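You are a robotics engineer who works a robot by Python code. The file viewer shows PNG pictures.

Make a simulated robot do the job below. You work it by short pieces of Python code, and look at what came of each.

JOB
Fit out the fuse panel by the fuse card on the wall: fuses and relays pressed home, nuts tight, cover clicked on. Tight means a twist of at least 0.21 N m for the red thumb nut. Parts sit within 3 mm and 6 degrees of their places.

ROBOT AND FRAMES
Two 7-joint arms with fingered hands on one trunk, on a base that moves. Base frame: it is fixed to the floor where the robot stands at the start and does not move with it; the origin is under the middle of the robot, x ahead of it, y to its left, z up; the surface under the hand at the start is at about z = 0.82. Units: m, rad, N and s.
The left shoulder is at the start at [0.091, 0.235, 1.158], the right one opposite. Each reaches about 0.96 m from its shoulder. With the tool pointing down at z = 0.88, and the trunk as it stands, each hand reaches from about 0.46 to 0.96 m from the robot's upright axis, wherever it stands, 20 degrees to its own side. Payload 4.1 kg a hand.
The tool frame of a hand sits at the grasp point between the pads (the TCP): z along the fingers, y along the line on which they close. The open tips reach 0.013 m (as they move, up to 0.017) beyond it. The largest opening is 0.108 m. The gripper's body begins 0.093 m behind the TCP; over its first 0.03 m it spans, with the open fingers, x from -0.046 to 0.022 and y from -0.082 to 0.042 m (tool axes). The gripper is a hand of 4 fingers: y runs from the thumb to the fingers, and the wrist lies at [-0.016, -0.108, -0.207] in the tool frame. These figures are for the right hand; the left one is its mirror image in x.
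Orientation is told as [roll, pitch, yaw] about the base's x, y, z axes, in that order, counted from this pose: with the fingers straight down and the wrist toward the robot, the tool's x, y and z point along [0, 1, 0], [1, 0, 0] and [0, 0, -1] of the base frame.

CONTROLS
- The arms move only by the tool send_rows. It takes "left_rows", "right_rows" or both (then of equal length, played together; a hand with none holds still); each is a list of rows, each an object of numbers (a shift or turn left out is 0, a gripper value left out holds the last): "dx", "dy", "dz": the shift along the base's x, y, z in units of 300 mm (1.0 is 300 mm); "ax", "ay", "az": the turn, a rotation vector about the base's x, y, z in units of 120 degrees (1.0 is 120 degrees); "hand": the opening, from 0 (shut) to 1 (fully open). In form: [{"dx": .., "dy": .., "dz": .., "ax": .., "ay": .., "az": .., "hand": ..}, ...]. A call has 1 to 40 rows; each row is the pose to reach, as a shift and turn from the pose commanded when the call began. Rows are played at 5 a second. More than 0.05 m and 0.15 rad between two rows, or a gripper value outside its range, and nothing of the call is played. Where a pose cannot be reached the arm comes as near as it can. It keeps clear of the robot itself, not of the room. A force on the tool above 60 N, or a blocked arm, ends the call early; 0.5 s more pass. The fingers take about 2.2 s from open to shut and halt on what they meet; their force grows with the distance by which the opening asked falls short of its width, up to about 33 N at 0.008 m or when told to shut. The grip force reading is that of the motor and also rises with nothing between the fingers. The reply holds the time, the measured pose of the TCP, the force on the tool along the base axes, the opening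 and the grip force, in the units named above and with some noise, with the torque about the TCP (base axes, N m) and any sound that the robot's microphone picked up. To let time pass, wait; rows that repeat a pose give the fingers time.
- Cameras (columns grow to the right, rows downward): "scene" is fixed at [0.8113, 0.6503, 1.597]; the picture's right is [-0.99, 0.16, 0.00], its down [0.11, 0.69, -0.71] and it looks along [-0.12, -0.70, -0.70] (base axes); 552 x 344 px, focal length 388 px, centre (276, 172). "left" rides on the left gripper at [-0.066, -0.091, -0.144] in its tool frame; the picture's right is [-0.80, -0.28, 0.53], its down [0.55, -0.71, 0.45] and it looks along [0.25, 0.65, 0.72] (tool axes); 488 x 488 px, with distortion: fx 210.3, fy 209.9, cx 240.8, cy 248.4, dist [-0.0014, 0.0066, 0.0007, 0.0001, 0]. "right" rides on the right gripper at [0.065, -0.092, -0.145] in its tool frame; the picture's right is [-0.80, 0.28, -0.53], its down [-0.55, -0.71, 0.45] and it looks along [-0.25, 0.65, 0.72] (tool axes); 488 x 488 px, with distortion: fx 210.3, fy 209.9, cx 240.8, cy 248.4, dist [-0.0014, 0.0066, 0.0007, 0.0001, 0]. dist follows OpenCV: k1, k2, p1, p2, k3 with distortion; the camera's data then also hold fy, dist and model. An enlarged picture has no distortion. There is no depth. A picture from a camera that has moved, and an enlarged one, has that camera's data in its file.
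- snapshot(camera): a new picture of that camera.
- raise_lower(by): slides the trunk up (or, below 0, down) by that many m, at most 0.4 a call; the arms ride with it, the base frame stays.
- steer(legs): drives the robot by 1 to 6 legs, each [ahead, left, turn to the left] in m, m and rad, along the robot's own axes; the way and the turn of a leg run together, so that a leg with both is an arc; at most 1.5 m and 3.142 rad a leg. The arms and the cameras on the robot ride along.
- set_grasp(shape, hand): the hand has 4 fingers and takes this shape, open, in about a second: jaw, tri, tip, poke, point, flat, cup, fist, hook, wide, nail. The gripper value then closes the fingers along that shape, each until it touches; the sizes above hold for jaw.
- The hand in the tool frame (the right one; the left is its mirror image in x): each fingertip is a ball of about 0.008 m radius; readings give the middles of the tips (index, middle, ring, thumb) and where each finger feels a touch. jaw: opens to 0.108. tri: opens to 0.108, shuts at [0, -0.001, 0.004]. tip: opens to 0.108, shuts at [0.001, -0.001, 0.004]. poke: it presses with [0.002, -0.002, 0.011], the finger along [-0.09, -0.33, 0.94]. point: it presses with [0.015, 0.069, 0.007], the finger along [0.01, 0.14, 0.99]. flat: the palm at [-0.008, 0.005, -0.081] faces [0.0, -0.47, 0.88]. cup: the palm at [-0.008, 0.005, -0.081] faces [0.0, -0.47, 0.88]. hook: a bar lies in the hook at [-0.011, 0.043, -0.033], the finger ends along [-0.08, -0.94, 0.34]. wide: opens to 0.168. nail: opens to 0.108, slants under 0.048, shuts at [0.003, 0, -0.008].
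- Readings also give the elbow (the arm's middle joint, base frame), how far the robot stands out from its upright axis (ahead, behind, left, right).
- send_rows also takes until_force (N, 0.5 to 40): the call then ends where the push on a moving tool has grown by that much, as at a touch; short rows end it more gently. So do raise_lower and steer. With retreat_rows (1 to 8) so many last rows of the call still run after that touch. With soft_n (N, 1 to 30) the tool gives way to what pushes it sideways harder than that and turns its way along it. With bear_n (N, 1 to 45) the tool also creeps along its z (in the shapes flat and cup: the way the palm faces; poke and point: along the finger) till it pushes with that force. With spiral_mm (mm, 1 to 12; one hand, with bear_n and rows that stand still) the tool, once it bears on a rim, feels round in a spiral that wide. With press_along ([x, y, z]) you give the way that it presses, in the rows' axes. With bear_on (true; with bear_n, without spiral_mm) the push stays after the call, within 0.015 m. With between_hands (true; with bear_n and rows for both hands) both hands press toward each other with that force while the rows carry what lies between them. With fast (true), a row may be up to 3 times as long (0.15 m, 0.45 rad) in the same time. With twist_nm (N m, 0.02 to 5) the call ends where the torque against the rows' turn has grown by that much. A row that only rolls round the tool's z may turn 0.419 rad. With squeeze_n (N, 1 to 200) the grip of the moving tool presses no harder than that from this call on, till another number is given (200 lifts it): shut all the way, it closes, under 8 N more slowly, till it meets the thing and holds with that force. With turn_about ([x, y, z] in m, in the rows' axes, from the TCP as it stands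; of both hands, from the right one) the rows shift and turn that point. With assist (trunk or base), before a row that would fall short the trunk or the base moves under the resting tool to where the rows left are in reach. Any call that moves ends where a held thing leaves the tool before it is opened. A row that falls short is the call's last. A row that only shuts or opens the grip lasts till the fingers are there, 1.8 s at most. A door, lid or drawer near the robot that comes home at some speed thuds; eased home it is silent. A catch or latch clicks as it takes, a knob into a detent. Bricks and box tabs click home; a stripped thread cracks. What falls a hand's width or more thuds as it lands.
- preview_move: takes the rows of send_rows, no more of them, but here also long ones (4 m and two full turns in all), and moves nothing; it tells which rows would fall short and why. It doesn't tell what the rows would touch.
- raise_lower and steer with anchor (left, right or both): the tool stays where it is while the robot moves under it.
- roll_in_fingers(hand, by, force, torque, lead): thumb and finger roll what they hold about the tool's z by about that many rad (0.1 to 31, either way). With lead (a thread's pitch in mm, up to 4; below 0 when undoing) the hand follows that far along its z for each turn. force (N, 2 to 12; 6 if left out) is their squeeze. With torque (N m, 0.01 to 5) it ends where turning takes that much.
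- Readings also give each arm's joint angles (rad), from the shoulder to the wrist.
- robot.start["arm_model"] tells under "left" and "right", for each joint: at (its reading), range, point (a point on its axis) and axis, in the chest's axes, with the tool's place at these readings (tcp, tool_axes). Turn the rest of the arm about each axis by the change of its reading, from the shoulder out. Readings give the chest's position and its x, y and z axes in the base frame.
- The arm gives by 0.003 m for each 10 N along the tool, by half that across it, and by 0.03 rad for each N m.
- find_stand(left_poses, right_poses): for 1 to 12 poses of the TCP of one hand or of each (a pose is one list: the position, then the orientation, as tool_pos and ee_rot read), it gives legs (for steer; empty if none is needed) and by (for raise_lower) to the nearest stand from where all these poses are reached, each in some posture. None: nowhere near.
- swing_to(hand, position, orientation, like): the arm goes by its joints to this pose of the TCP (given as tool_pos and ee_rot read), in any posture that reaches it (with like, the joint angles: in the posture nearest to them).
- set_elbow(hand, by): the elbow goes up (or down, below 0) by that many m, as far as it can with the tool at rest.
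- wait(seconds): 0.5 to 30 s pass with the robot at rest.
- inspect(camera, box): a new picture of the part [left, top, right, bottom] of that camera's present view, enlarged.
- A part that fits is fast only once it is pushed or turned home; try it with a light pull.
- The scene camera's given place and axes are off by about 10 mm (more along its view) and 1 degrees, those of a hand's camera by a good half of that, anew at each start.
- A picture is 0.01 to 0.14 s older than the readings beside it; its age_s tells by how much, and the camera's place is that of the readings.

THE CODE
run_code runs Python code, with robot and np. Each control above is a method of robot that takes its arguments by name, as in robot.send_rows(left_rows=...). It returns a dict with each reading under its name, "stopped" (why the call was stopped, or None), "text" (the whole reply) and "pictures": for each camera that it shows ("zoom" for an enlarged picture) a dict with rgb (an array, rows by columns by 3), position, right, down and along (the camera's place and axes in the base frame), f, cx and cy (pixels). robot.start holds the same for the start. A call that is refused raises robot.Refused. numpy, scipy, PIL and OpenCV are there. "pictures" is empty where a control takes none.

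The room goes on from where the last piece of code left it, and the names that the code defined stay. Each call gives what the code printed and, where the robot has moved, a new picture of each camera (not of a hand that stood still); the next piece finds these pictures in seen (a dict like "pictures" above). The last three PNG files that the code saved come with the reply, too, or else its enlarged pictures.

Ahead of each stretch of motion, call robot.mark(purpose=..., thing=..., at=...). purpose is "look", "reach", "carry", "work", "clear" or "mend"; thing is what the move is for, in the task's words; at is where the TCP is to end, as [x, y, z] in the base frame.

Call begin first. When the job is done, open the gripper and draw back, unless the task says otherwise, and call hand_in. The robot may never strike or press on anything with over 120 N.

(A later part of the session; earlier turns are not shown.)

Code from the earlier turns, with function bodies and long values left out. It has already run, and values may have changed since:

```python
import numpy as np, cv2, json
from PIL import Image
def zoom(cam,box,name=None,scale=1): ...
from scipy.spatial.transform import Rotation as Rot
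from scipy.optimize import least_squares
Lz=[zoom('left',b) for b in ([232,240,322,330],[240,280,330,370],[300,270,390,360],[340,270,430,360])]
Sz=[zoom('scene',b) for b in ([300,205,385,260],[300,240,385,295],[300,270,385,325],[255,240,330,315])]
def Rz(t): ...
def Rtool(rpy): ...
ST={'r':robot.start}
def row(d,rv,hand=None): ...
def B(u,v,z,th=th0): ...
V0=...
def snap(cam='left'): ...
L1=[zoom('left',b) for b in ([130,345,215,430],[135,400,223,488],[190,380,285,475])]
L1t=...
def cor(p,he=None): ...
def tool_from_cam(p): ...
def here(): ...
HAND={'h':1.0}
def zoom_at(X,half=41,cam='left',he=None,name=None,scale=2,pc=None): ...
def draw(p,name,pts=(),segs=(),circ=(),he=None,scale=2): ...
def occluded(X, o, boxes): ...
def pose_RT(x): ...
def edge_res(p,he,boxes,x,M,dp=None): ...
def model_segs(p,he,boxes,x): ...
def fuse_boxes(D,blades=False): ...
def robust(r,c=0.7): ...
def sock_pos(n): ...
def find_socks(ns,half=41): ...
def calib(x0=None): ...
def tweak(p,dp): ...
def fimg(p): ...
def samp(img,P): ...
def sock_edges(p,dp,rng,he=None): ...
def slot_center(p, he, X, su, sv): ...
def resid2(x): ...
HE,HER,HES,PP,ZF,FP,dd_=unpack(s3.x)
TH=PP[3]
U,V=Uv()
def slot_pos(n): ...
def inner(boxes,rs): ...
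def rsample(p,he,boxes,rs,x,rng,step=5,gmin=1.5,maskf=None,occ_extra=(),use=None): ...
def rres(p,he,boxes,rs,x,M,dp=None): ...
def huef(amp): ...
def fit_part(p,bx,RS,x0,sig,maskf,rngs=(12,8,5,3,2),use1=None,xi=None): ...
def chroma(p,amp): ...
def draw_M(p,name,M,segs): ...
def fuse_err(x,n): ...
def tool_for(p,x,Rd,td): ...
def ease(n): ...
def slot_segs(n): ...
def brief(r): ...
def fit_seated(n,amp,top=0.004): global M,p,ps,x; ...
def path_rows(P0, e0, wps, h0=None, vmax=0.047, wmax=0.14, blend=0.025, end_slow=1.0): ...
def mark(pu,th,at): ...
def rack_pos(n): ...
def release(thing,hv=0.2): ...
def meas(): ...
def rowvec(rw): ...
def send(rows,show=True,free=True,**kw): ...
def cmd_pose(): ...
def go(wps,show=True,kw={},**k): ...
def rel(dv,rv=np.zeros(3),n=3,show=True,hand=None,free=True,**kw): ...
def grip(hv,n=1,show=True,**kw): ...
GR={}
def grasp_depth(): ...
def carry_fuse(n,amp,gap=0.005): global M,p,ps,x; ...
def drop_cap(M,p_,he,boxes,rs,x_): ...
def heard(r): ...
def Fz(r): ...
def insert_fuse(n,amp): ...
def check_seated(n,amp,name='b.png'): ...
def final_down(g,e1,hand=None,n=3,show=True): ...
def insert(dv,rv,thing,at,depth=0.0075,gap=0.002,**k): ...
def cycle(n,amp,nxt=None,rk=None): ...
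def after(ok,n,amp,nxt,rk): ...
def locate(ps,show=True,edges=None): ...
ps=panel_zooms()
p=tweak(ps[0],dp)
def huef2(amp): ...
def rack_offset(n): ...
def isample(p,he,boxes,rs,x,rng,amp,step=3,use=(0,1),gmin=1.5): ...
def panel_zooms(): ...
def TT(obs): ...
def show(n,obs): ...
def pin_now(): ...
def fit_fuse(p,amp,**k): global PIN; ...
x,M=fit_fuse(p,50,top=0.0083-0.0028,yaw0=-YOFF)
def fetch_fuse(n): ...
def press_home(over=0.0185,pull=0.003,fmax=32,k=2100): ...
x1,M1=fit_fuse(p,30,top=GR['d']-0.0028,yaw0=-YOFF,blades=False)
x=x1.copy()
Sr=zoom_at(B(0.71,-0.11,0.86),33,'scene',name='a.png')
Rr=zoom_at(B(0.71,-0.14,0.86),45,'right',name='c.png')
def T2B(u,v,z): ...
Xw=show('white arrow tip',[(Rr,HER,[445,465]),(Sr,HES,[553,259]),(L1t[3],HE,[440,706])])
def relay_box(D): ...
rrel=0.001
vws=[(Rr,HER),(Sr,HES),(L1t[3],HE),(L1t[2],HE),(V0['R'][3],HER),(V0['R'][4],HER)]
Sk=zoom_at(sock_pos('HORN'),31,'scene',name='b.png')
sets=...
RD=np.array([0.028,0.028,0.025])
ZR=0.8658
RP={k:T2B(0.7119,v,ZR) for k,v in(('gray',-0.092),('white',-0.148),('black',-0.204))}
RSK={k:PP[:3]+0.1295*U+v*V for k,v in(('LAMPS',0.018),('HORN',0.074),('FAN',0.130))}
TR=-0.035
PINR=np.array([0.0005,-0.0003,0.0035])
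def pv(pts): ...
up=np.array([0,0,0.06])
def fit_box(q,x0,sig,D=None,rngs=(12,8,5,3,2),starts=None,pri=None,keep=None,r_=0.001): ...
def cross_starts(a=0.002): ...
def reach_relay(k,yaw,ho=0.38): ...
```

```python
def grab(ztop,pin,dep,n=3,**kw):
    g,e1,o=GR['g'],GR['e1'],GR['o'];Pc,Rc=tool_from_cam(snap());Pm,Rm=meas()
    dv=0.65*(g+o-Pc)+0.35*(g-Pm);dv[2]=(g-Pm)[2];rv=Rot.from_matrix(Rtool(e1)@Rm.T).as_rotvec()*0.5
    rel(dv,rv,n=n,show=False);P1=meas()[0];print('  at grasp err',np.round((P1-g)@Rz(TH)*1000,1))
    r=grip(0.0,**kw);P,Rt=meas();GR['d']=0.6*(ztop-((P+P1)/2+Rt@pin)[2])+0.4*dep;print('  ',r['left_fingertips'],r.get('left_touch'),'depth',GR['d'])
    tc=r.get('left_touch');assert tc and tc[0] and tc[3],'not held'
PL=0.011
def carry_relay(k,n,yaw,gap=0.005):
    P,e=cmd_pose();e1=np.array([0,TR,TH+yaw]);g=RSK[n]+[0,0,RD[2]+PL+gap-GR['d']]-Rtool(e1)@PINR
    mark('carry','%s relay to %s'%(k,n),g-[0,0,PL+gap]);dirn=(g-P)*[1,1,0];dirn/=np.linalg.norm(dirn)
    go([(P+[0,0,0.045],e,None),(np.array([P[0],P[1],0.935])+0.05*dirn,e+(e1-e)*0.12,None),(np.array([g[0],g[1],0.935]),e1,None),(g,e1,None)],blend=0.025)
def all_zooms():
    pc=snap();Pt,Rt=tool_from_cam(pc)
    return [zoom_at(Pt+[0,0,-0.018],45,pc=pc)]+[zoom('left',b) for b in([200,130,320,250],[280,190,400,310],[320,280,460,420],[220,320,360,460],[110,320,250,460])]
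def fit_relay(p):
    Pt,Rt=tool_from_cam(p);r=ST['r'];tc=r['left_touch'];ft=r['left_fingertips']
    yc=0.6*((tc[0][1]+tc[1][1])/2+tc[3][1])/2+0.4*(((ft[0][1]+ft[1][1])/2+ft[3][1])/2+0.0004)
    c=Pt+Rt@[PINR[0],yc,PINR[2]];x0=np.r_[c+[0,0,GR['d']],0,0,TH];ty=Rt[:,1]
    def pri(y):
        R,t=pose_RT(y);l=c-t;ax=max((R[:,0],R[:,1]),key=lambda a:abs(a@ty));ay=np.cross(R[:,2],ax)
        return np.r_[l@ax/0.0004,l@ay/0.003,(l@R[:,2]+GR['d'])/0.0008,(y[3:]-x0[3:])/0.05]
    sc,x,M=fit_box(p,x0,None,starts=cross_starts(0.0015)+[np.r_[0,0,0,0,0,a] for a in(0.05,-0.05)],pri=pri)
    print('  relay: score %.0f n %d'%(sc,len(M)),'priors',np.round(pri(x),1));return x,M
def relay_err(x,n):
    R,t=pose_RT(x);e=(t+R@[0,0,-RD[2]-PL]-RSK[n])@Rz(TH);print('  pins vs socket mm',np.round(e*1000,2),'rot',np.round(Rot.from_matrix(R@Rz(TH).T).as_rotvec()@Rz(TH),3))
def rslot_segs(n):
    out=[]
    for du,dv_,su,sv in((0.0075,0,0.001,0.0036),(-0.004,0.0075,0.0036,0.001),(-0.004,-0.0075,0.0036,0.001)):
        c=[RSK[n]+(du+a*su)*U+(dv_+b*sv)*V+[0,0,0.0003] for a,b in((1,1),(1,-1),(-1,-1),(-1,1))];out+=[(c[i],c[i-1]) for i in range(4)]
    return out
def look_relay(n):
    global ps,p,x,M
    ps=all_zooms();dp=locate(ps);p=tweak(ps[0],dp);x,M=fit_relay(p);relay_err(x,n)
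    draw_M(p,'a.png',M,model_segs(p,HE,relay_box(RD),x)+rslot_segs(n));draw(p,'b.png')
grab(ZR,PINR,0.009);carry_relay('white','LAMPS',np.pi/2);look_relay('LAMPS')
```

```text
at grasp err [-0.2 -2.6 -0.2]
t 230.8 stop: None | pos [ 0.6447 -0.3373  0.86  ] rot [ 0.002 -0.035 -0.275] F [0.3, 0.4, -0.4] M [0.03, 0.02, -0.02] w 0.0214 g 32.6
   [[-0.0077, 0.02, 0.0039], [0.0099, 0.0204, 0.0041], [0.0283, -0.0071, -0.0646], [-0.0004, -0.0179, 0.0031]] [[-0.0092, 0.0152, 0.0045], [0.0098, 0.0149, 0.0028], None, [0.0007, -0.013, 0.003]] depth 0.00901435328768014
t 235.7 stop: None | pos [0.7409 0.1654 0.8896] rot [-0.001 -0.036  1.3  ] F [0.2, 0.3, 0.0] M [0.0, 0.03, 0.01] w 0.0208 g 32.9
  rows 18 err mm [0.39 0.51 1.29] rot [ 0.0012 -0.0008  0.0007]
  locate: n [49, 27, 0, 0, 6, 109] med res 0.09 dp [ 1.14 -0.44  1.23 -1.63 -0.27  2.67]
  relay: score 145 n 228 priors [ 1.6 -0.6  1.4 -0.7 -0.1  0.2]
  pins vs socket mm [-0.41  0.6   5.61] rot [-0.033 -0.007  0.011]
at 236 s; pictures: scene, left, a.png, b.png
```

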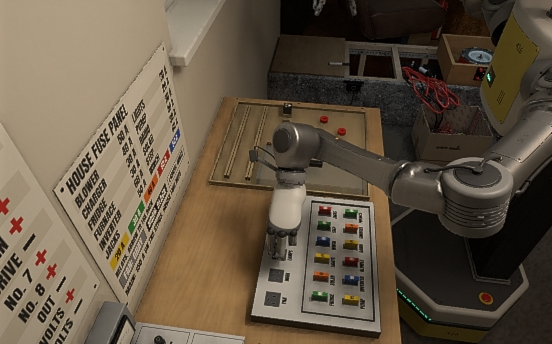

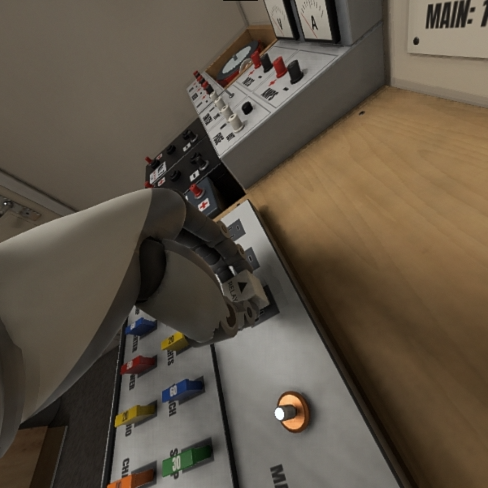

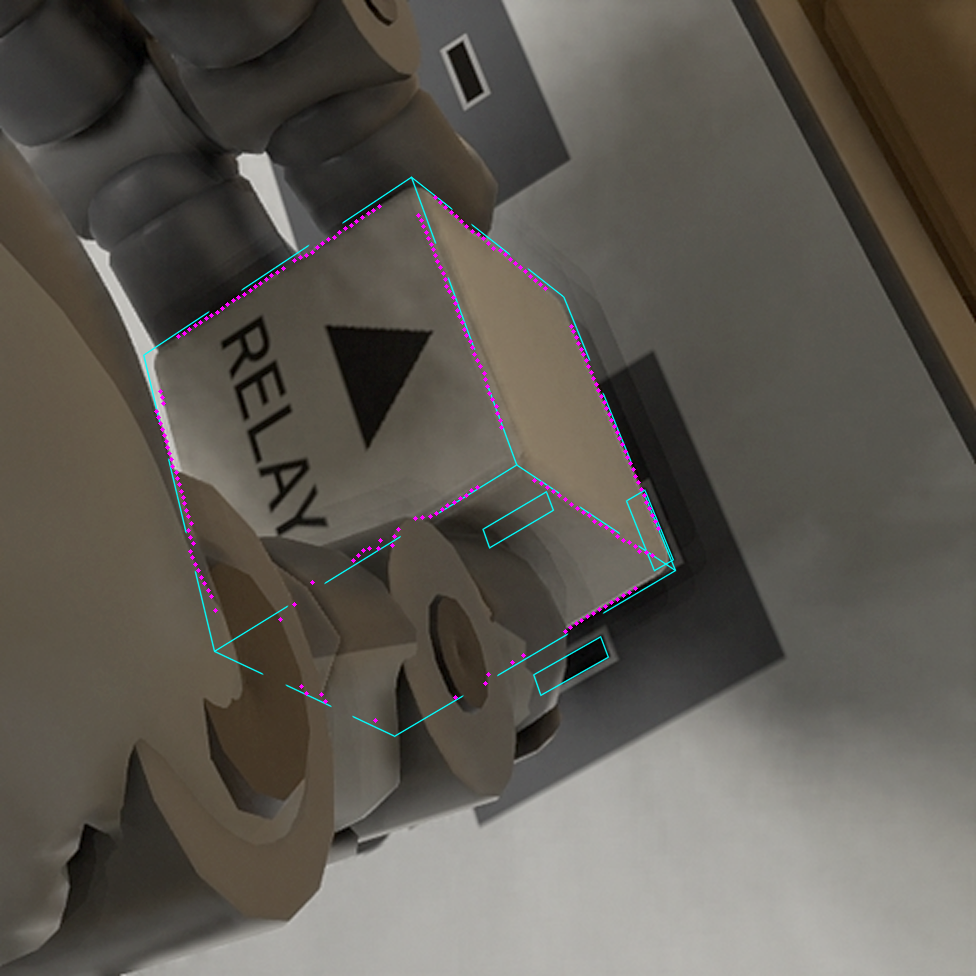

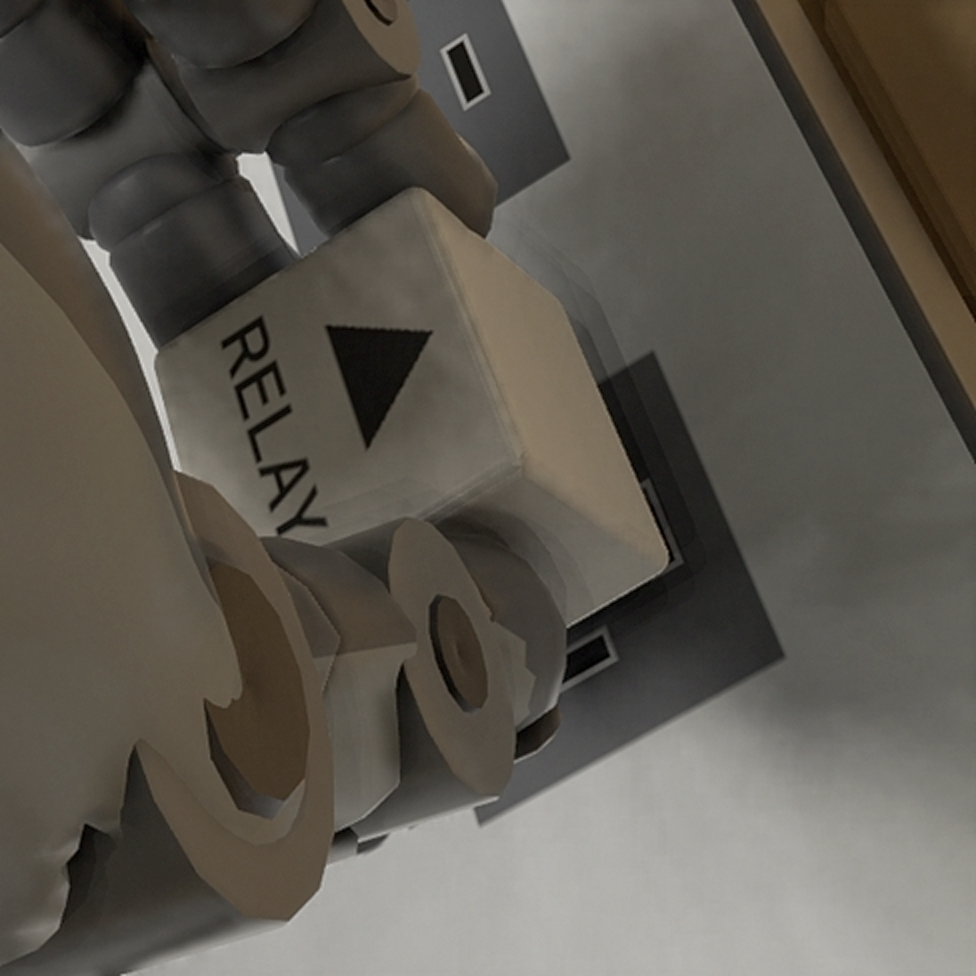

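```python
def joint_relay(n,x,name='c.png'):
    q=zoom_at(x[:3]+[0,0,-0.015],29,'scene');bxs=relay_box(RD);x0=x.copy()
    for rng in(5,3,2,2):
        Ms=[np.vstack([rsample(a,he,bxs,[0.001],x,rng,step=st,gmin=1.5),isample(a,he,bxs,[0.001],x,max(rng,3),None,step=st,gmin=1.0)]) for a,he,st in((p,HE,4),(q,HES,2))]
        f=lambda y:np.concatenate([robust(rres(a,he,bxs,[0.001],y,M_)*np.where(M_[:,7]>0,0.5,1.0),max(0.5,rng/3))*0.6 for (a,he),M_ in zip(((p,HE),(q,HES)),Ms)]+[(y-x0)/np.array([.001,.001,.001,.03,.03,.03])])
        x=least_squares(f,x,x_scale=0.001).x
    relay_err(x,n);draw(q,name,segs=model_segs(q,HES,bxs,x)+rslot_segs(n),he=HES)
    im=Image.open(name).crop((352,194,752,494)).resize((1000,750),Image.LANCZOS);im.save(name);return x
x2=joint_relay('LAMPS',x)
```

```text
pins vs socket mm [-0.44  0.61  5.57] rot [-0.034 -0.007  0.009]
at 236 s; pictures: c.png
```

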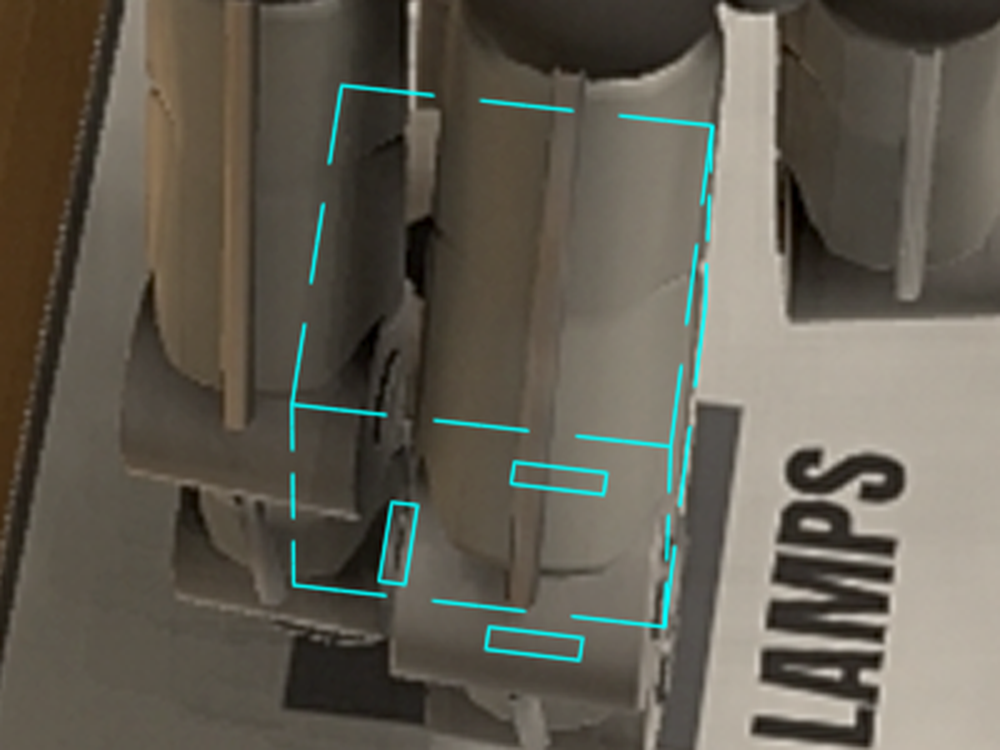

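```python
for s_ in(0.028,0.02775,0.0275):
    RD=np.array([s_,s_,0.025]);x,M=fit_relay(p);relay_err(x,'LAMPS')
RD=np.array([0.0277,0.0277,0.025]);x,M=fit_relay(p);relay_err(x,'LAMPS');print(ST['r']['left_fingertips'],ST['r']['left_touch'])
```

```text
relay: score 145 n 228 priors [ 1.6 -0.6  1.4 -0.7 -0.1  0.2]
  pins vs socket mm [-0.41  0.6   5.61] rot [-0.033 -0.007  0.011]
  relay: score 144 n 229 priors [ 1.8 -0.5  1.2 -0.8 -0.   0.1]
  pins vs socket mm [-0.32  0.4   5.8 ] rot [-0.038 -0.002  0.004]
  relay: score 136 n 232 priors [ 2.6 -0.4  0.6 -0.7 -0.1  0.1]
  pins vs socket mm [-0.02  0.22  6.3 ] rot [-0.034 -0.003  0.003]
  relay: score 143 n 229 priors [ 2.  -0.5  1.  -0.7 -0.1  0.1]
  pins vs socket mm [-0.23  0.33  5.94] rot [-0.037 -0.003  0.004]
[[-0.0077, 0.02, 0.0039], [0.0099, 0.0204, 0.0041], [0.0269, -0.005, -0.0711], [-0.0004, -0.0179, 0.0031]] [[-0.0089, 0.0148, 0.0036], [0.0099, 0.0154, 0.0022], None, [0.0012, -0.0133, 0.0033]]
at 236 s; pictures: none, as the robot has not moved
```

```python
def insert_relay(k,n,**kw):
    dv,rv=tool_for(p,x,Rz(TH),RSK[n]+[0,0,RD[2]+PL+0.0025])
    return insert(dv,rv,'%s relay in %s'%(k,n),RSK[n]+[0,0,0.019],depth=0.006,gap=0.0025,**kw)
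def relay_seated(n,name='b.png'):
    ps=all_zooms();dp=locate(ps,False);q=tweak(ps[0],dp);x0=np.r_[RSK[n]+[0,0,RD[2]],0,0,TH]
    sc,xf,Mf=fit_box(q,x0,np.array([.0003,.0003,.003,.005,.005,.005]));print('  seated offset',(xf[:3]-x0[:3])@Rz(TH)*1000,sc);draw(q,name,segs=model_segs(q,HE,relay_box(RD),x0))
ok=insert_relay('white','LAMPS');relay_seated('LAMPS')
```

```text
t 237.2 stop: None | pos [0.741  0.1629 0.8787] rot [ 0.002 -0.073  1.292] F [0.2, 0.4, 6.3] M [0.02, 0.0, -0.01] w 0.021 g 33.0
   depth mm 4.2
t 238.5 stop: None | pos [0.7398 0.1635 0.8718] rot [-0.005 -0.078  1.294] F [-3.1, 2.0, 26.0] M [-0.08, -0.01, 0.03] w 0.0226 g 33.4
   ['heard: snap']
t 239.6 stop: None | pos [0.7398 0.163  0.8728] rot [ 0.003 -0.073  1.295] F [1.2, 1.1, 1.3] M [-0.06, 0.03, 0.05] w 0.0215 g 32.9
   pull [1.2, 1.1, 1.3] rose mm 1.1 []
  seated offset [ 0.0994 -0.2805  1.0878] 107.96330181473206
at 240 s; pictures: scene, left, b.png
```

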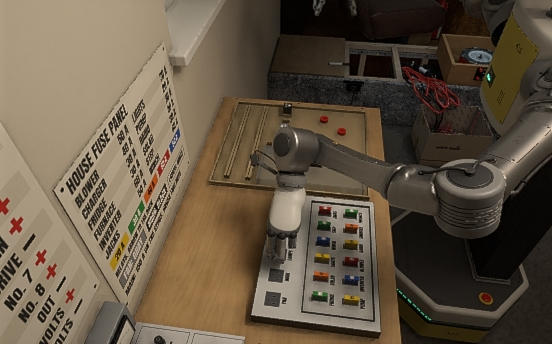

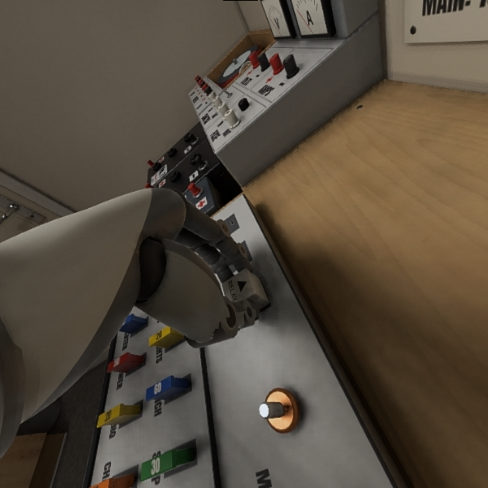

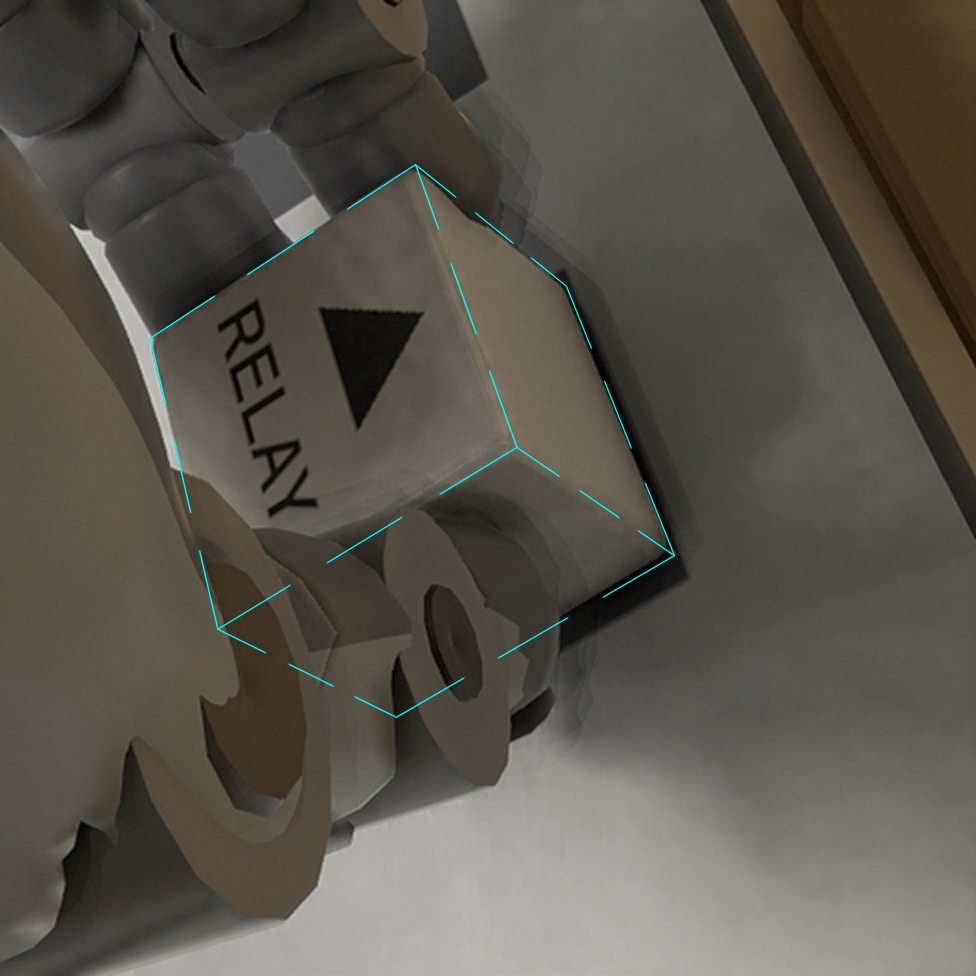

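```python
z0=meas()[0][2];r=rel([0,0,0.003],n=2,free=False);print((meas()[0][2]-z0)*1000,heard(r));relay_seated('LAMPS')
# stud views while standing here
St1=tweak(zoom('left',[240,365,325,450],'a.png',2),locate(all_zooms(),False))
```

```text
t 240.5 stop: None | pos [0.7396 0.1631 0.8731] rot [ 0.005 -0.072  1.294] F [3.6, -0.1, -4.5] M [-0.05, 0.02, 0.06] w 0.0215 g 33.1
0.33017679111391196 []
  seated offset [ 0.1373 -0.4254  1.2294] 112.59027762085861
at 240 s; pictures: scene, b.png, a.png
```

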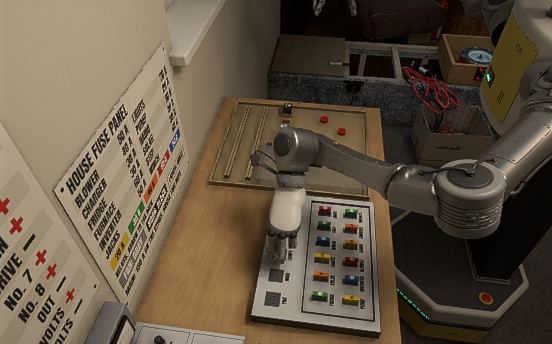

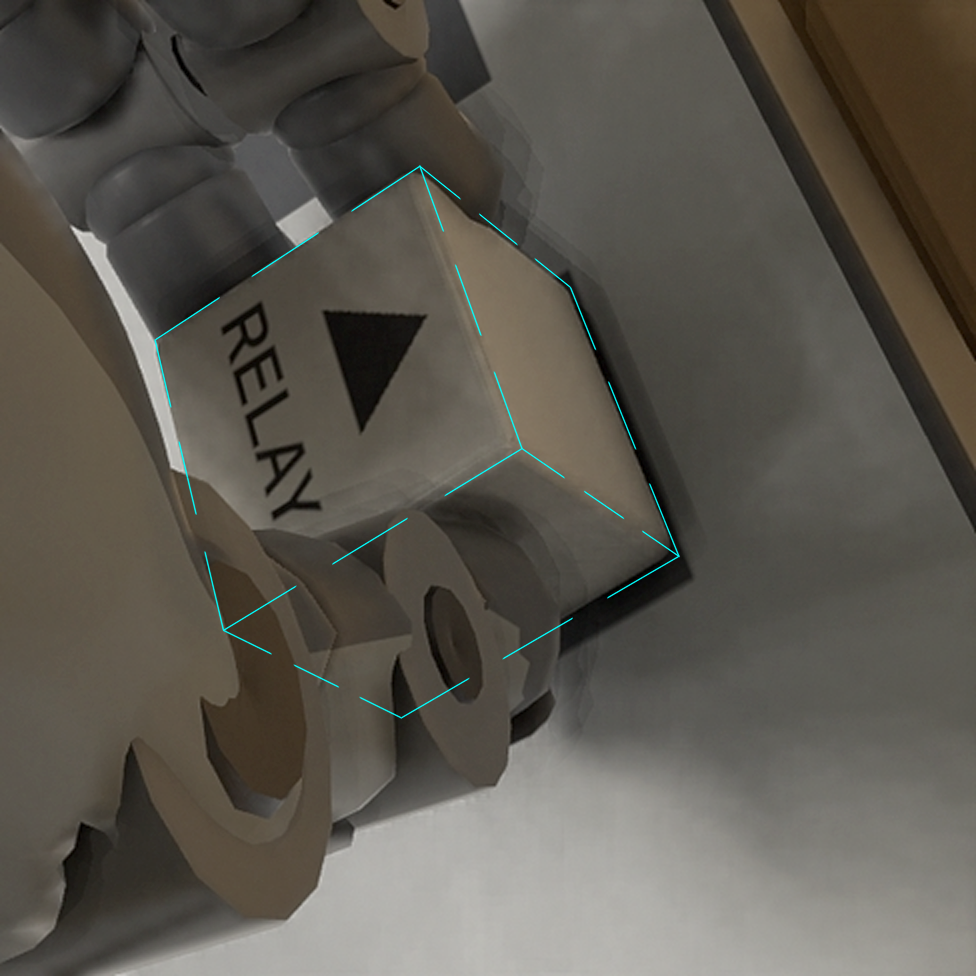

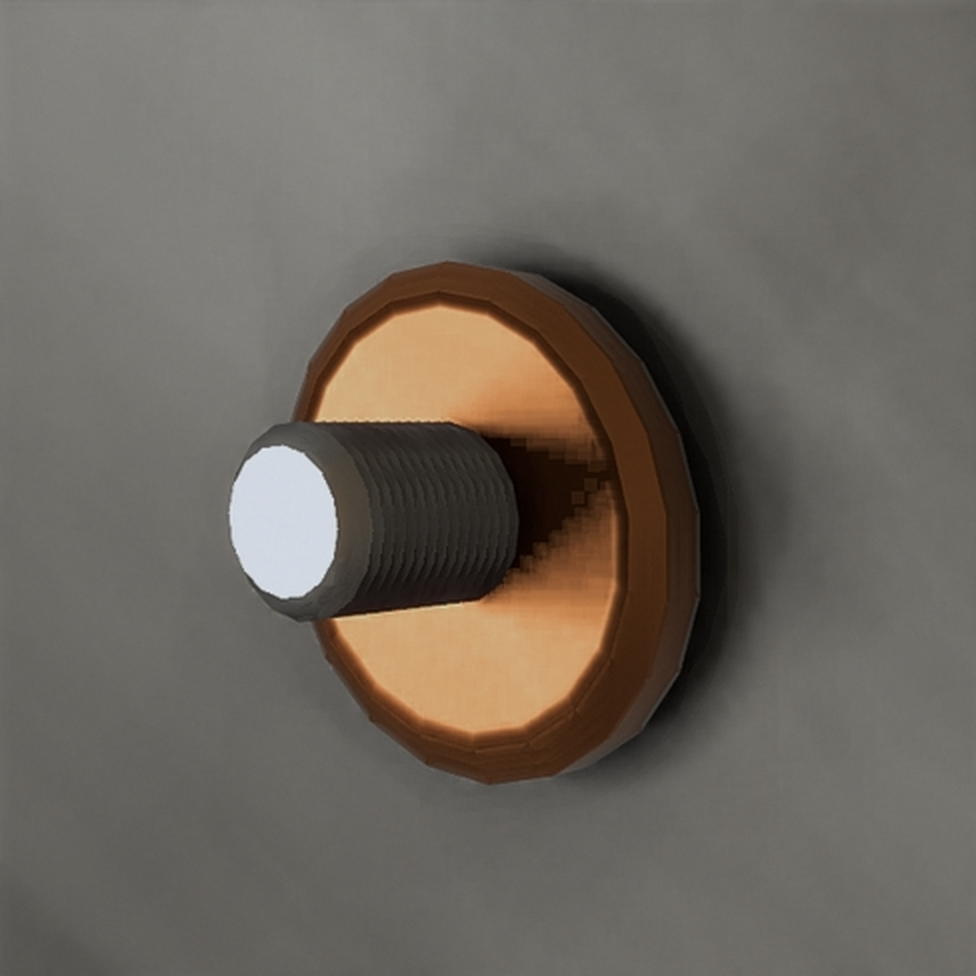

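```python
TR=-0.065
release('white relay in LAMPS',0.36);reach_relay('black',-np.pi/2)
```

```text
t 249.2 stop: None | pos [ 0.63   -0.3892  0.8821] rot [-0.006 -0.063 -1.84 ] F [-0.6, 0.1, -0.1] M [0.02, 0.05, 0.0] w 0.0405 g 0.1
  rows 28 err mm [ 0.35 -0.78 -2.33] rot [0.0022 0.0054 0.0034]
  seen offset [ 1.2064  0.4638 -1.0267] 0.009477089709184983 125.76845012945074
at 249 s; pictures: scene, left, a.png
```

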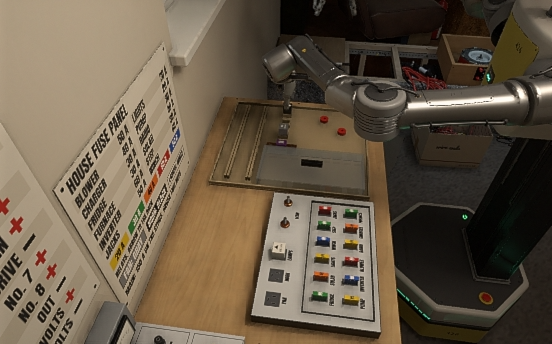

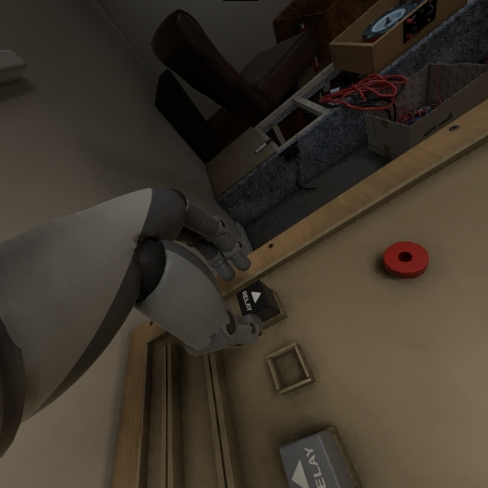

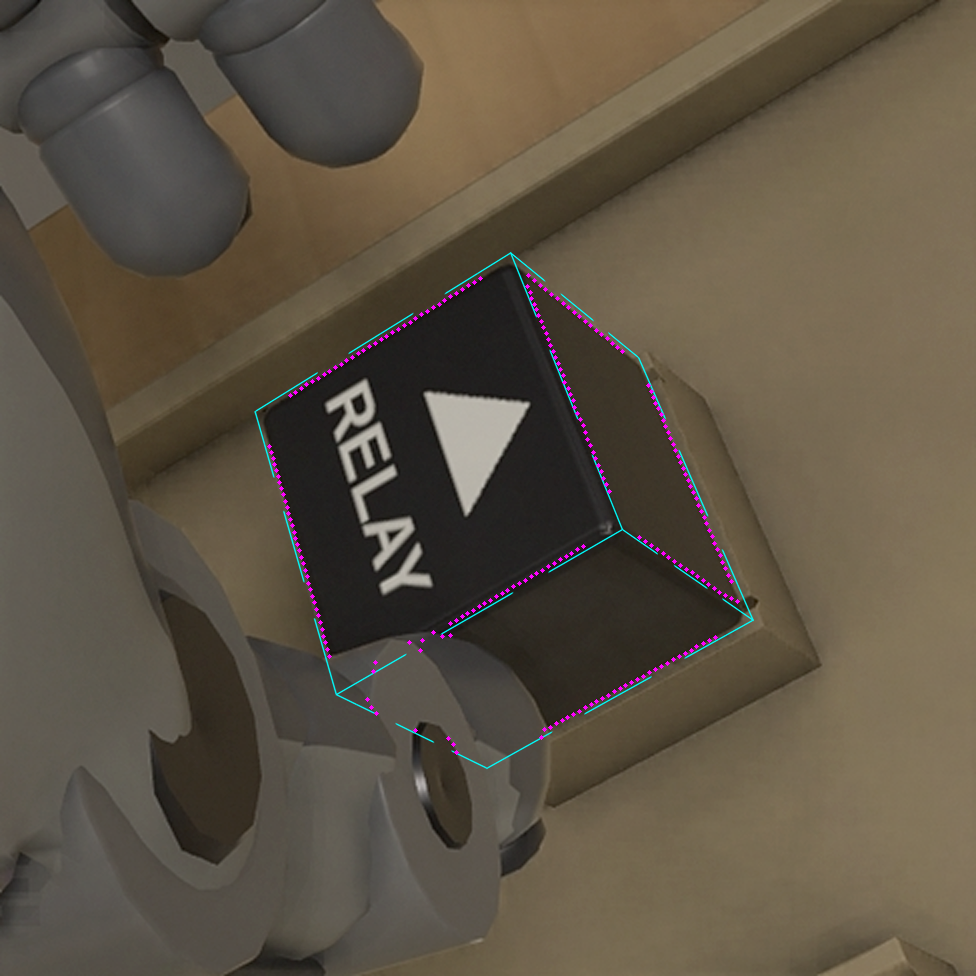

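```python
def unslide(X):
    ry=X-cor(snap())['position'];GR['o']=GR['o']-ry*(GR['o'][2]/ry[2])*0.7
unslide(RP['black']);grab(ZR,PINR,0.009);carry_relay('black','HORN',np.pi/2);look_relay('HORN')
dpH=locate(ps,False);qw=tweak(zoom_at(RSK['LAMPS']+[0,0,0.013],50),dpH);Sw=zoom_at(RSK['LAMPS']+[0,0,0.013],29,'scene')
xw=np.r_[RSK['LAMPS']+[0,0,0.0258],0,0,TH];D=RD.copy();rw=0.001
for rng in(8,5,3,2):
    Ms=[np.vstack([rsample(a,he,relay_box(D),[rw],xw,rng,step=4),isample(a,he,relay_box(D),[rw],xw,max(3,rng),None,step=4,gmin=1)]) for a,he in((qw,HE),)]
    f=lambda y:np.r_[robust(rres(qw,HE,relay_box([y[1],y[1],y[2]]),[y[3]],np.r_[xw[:2],y[0],0,0,TH],Ms[0]),max(.6,rng/3)),(y[3]-0.001)/0.0005]
    y=least_squares(f,[xw[2],D[0],D[2],rw],x_scale=0.001).x;xw[2]=y[0];D=np.array([y[1],y[1],y[2]]);rw=y[3]
print('seated white: top above panel',(xw[2]-PP[2])*1000,D*1000,rw*1000);draw_M(qw,'c.png',Ms[0],model_segs(qw,HE,relay_box(D),xw))
```

```text
at grasp err [-0.2 -0.4  0.6]
t 251.6 stop: None | pos [ 0.6305 -0.3878  0.861 ] rot [ 0.001 -0.061 -1.848] F [-0.4, 0.4, -0.3] M [0.02, 0.02, 0.01] w 0.0216 g 32.9
   [[-0.0074, 0.0189, 0.0044], [0.0102, 0.0196, 0.0035], [0.0264, -0.0068, -0.0651], [0.0011, -0.0189, 0.0026]] [[-0.0077, 0.0133, 0.0041], [0.0102, 0.014, 0.0037], None, [0.001, -0.0141, 0.0028]] depth 0.008670208636541084
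t 258.7 stop: None | pos [0.7547 0.219  0.89  ] rot [ 0.006 -0.066  1.299] F [0.0, -0.6, -0.3] M [0.02, -0.04, -0.01] w 0.0204 g 32.9
  rows 29 err mm [ 0.5  -0.54  1.96] rot [0.0023 0.0043 0.0018]
  locate: n [54, 0, 0, 0, 31, 102] med res 0.10 dp [ 0.18  1.07  0.41 -0.88  1.16  1.37]
  relay: score 154 n 227 priors [ 2.3 -0.4  1.  -0.3  0.6  0.6]
  pins vs socket mm [-1.08 -0.54  6.56] rot [-0.015  0.032  0.031]
seated white: top above panel 26.09680109640289 [27.6371 27.6371 26.1859] 0.974830778918257
at 259 s; pictures: scene, left, a.png, b.png, c.png
```

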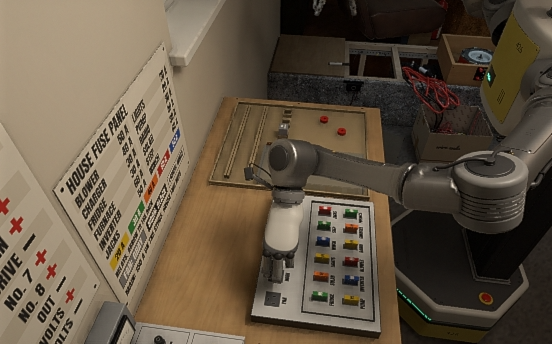

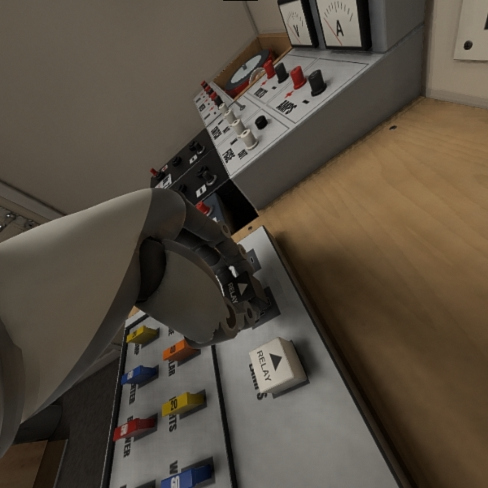

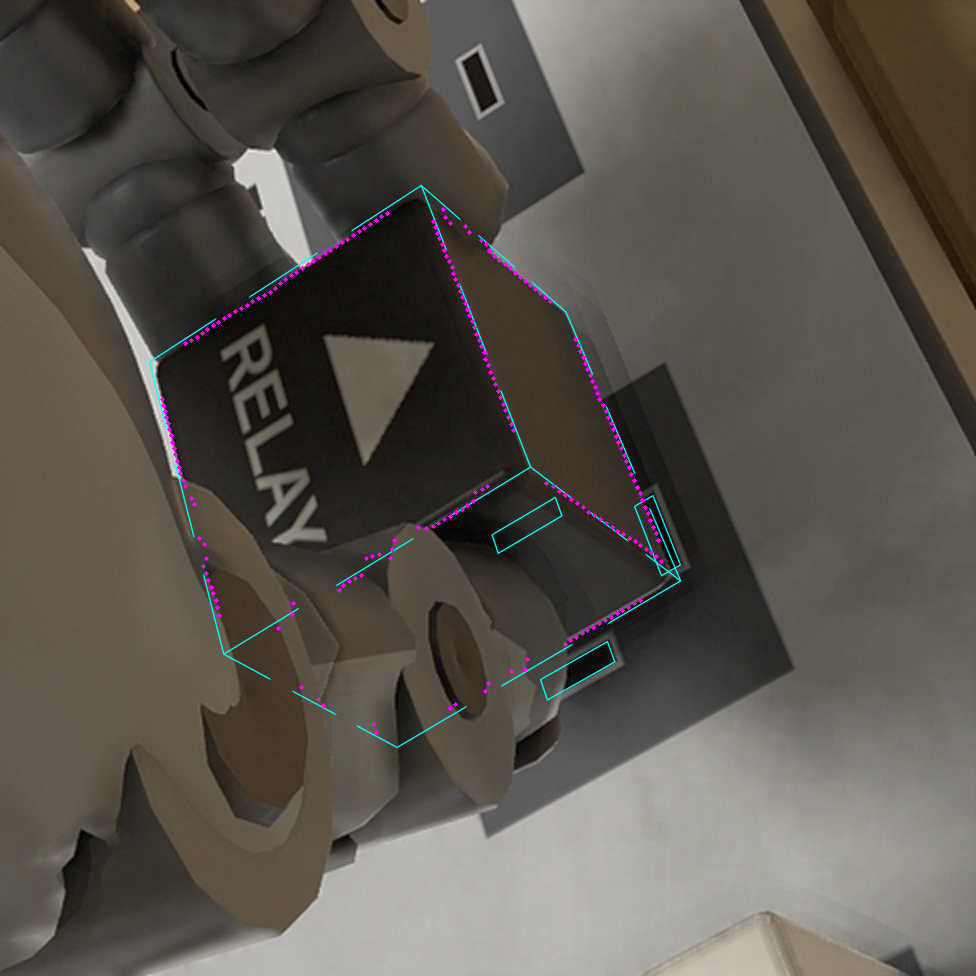

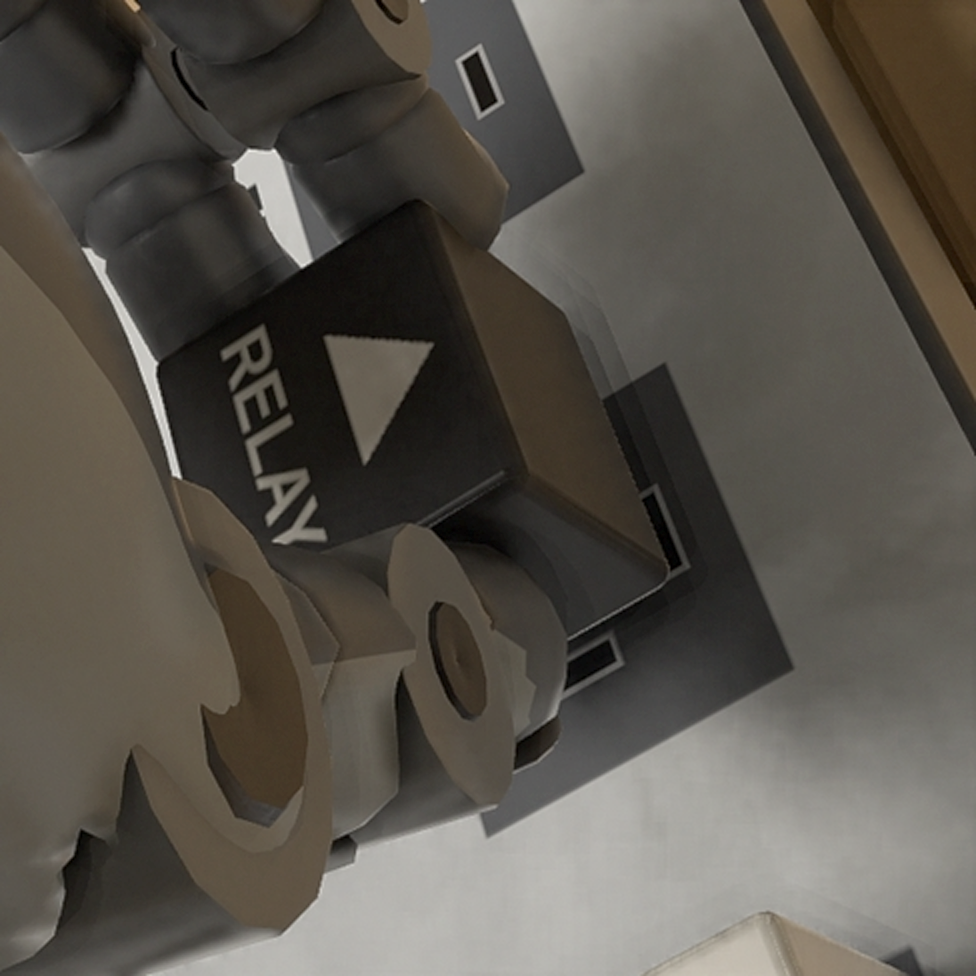

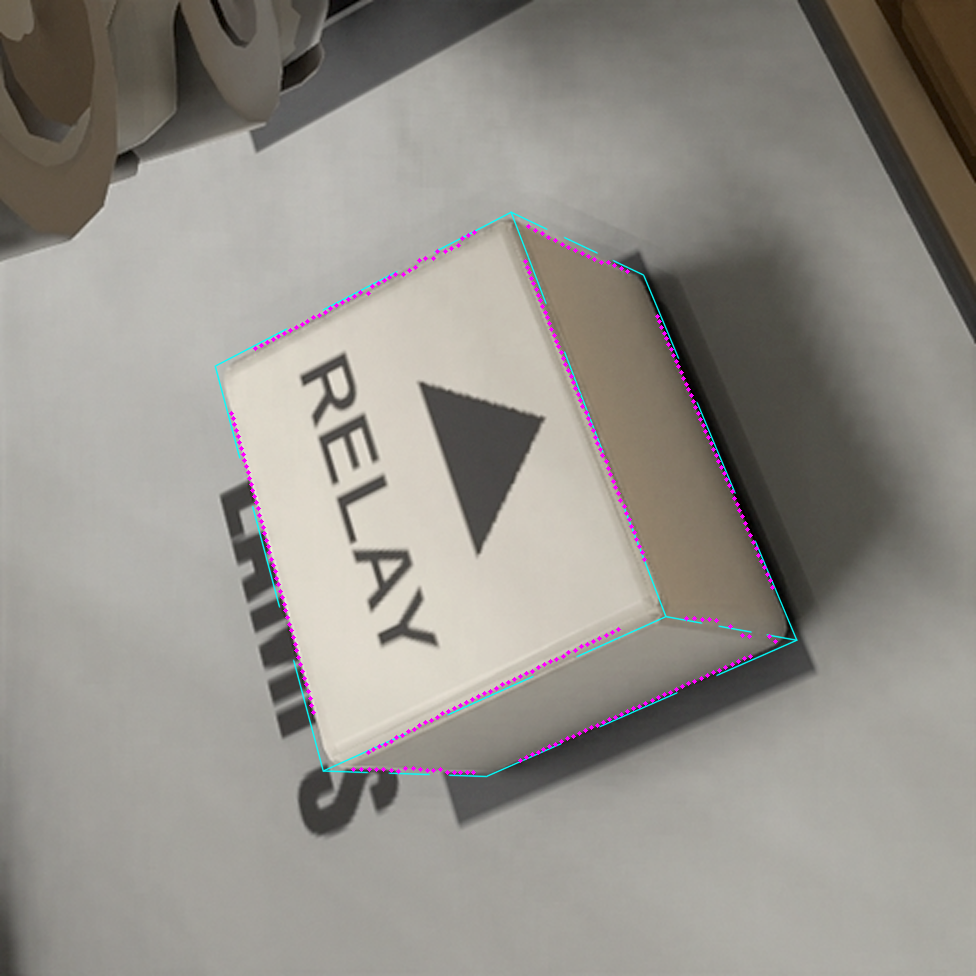

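```python
RD=np.array([0.02765,0.02765,0.0261]);PL=0.0105
x,M=fit_relay(p);relay_err(x,'HORN');draw_M(p,'a.png',M,model_segs(p,HE,relay_box(RD),x)+rslot_segs('HORN'))
ok=insert_relay('black','HORN',k_=None) if False else None
def insert_relay(kk,n):
    dv,rv=tool_for(p,x,Rz(TH),RSK[n]+[0,0,RD[2]+PL+0.0025])
    return insert(dv,rv,'%s relay in %s'%(kk,n),RSK[n]+[0,0,0.019],depth=0.006,gap=0.0025,k=1750,pull=0.003)
ok=insert_relay('black','HORN');relay_seated('HORN')
```

```text
relay: score 148 n 222 priors [ 1.1 -0.4  0.3 -0.7  0.9  0.6]
  pins vs socket mm [-1.39 -0.6   6.53] rot [-0.034  0.044  0.028]
t 260.2 stop: None | pos [0.7548 0.2173 0.8822] rot [-0.041 -0.105  1.276] F [-1.4, -1.5, 9.3] M [-0.04, 0.04, 0.11] w 0.0203 g 32.5
   depth mm 1.5
NOT IN
  seated offset [0.6969 0.3443 0.2642] 51.60748998219606
at 260 s; pictures: scene, left, a.png, b.png
```

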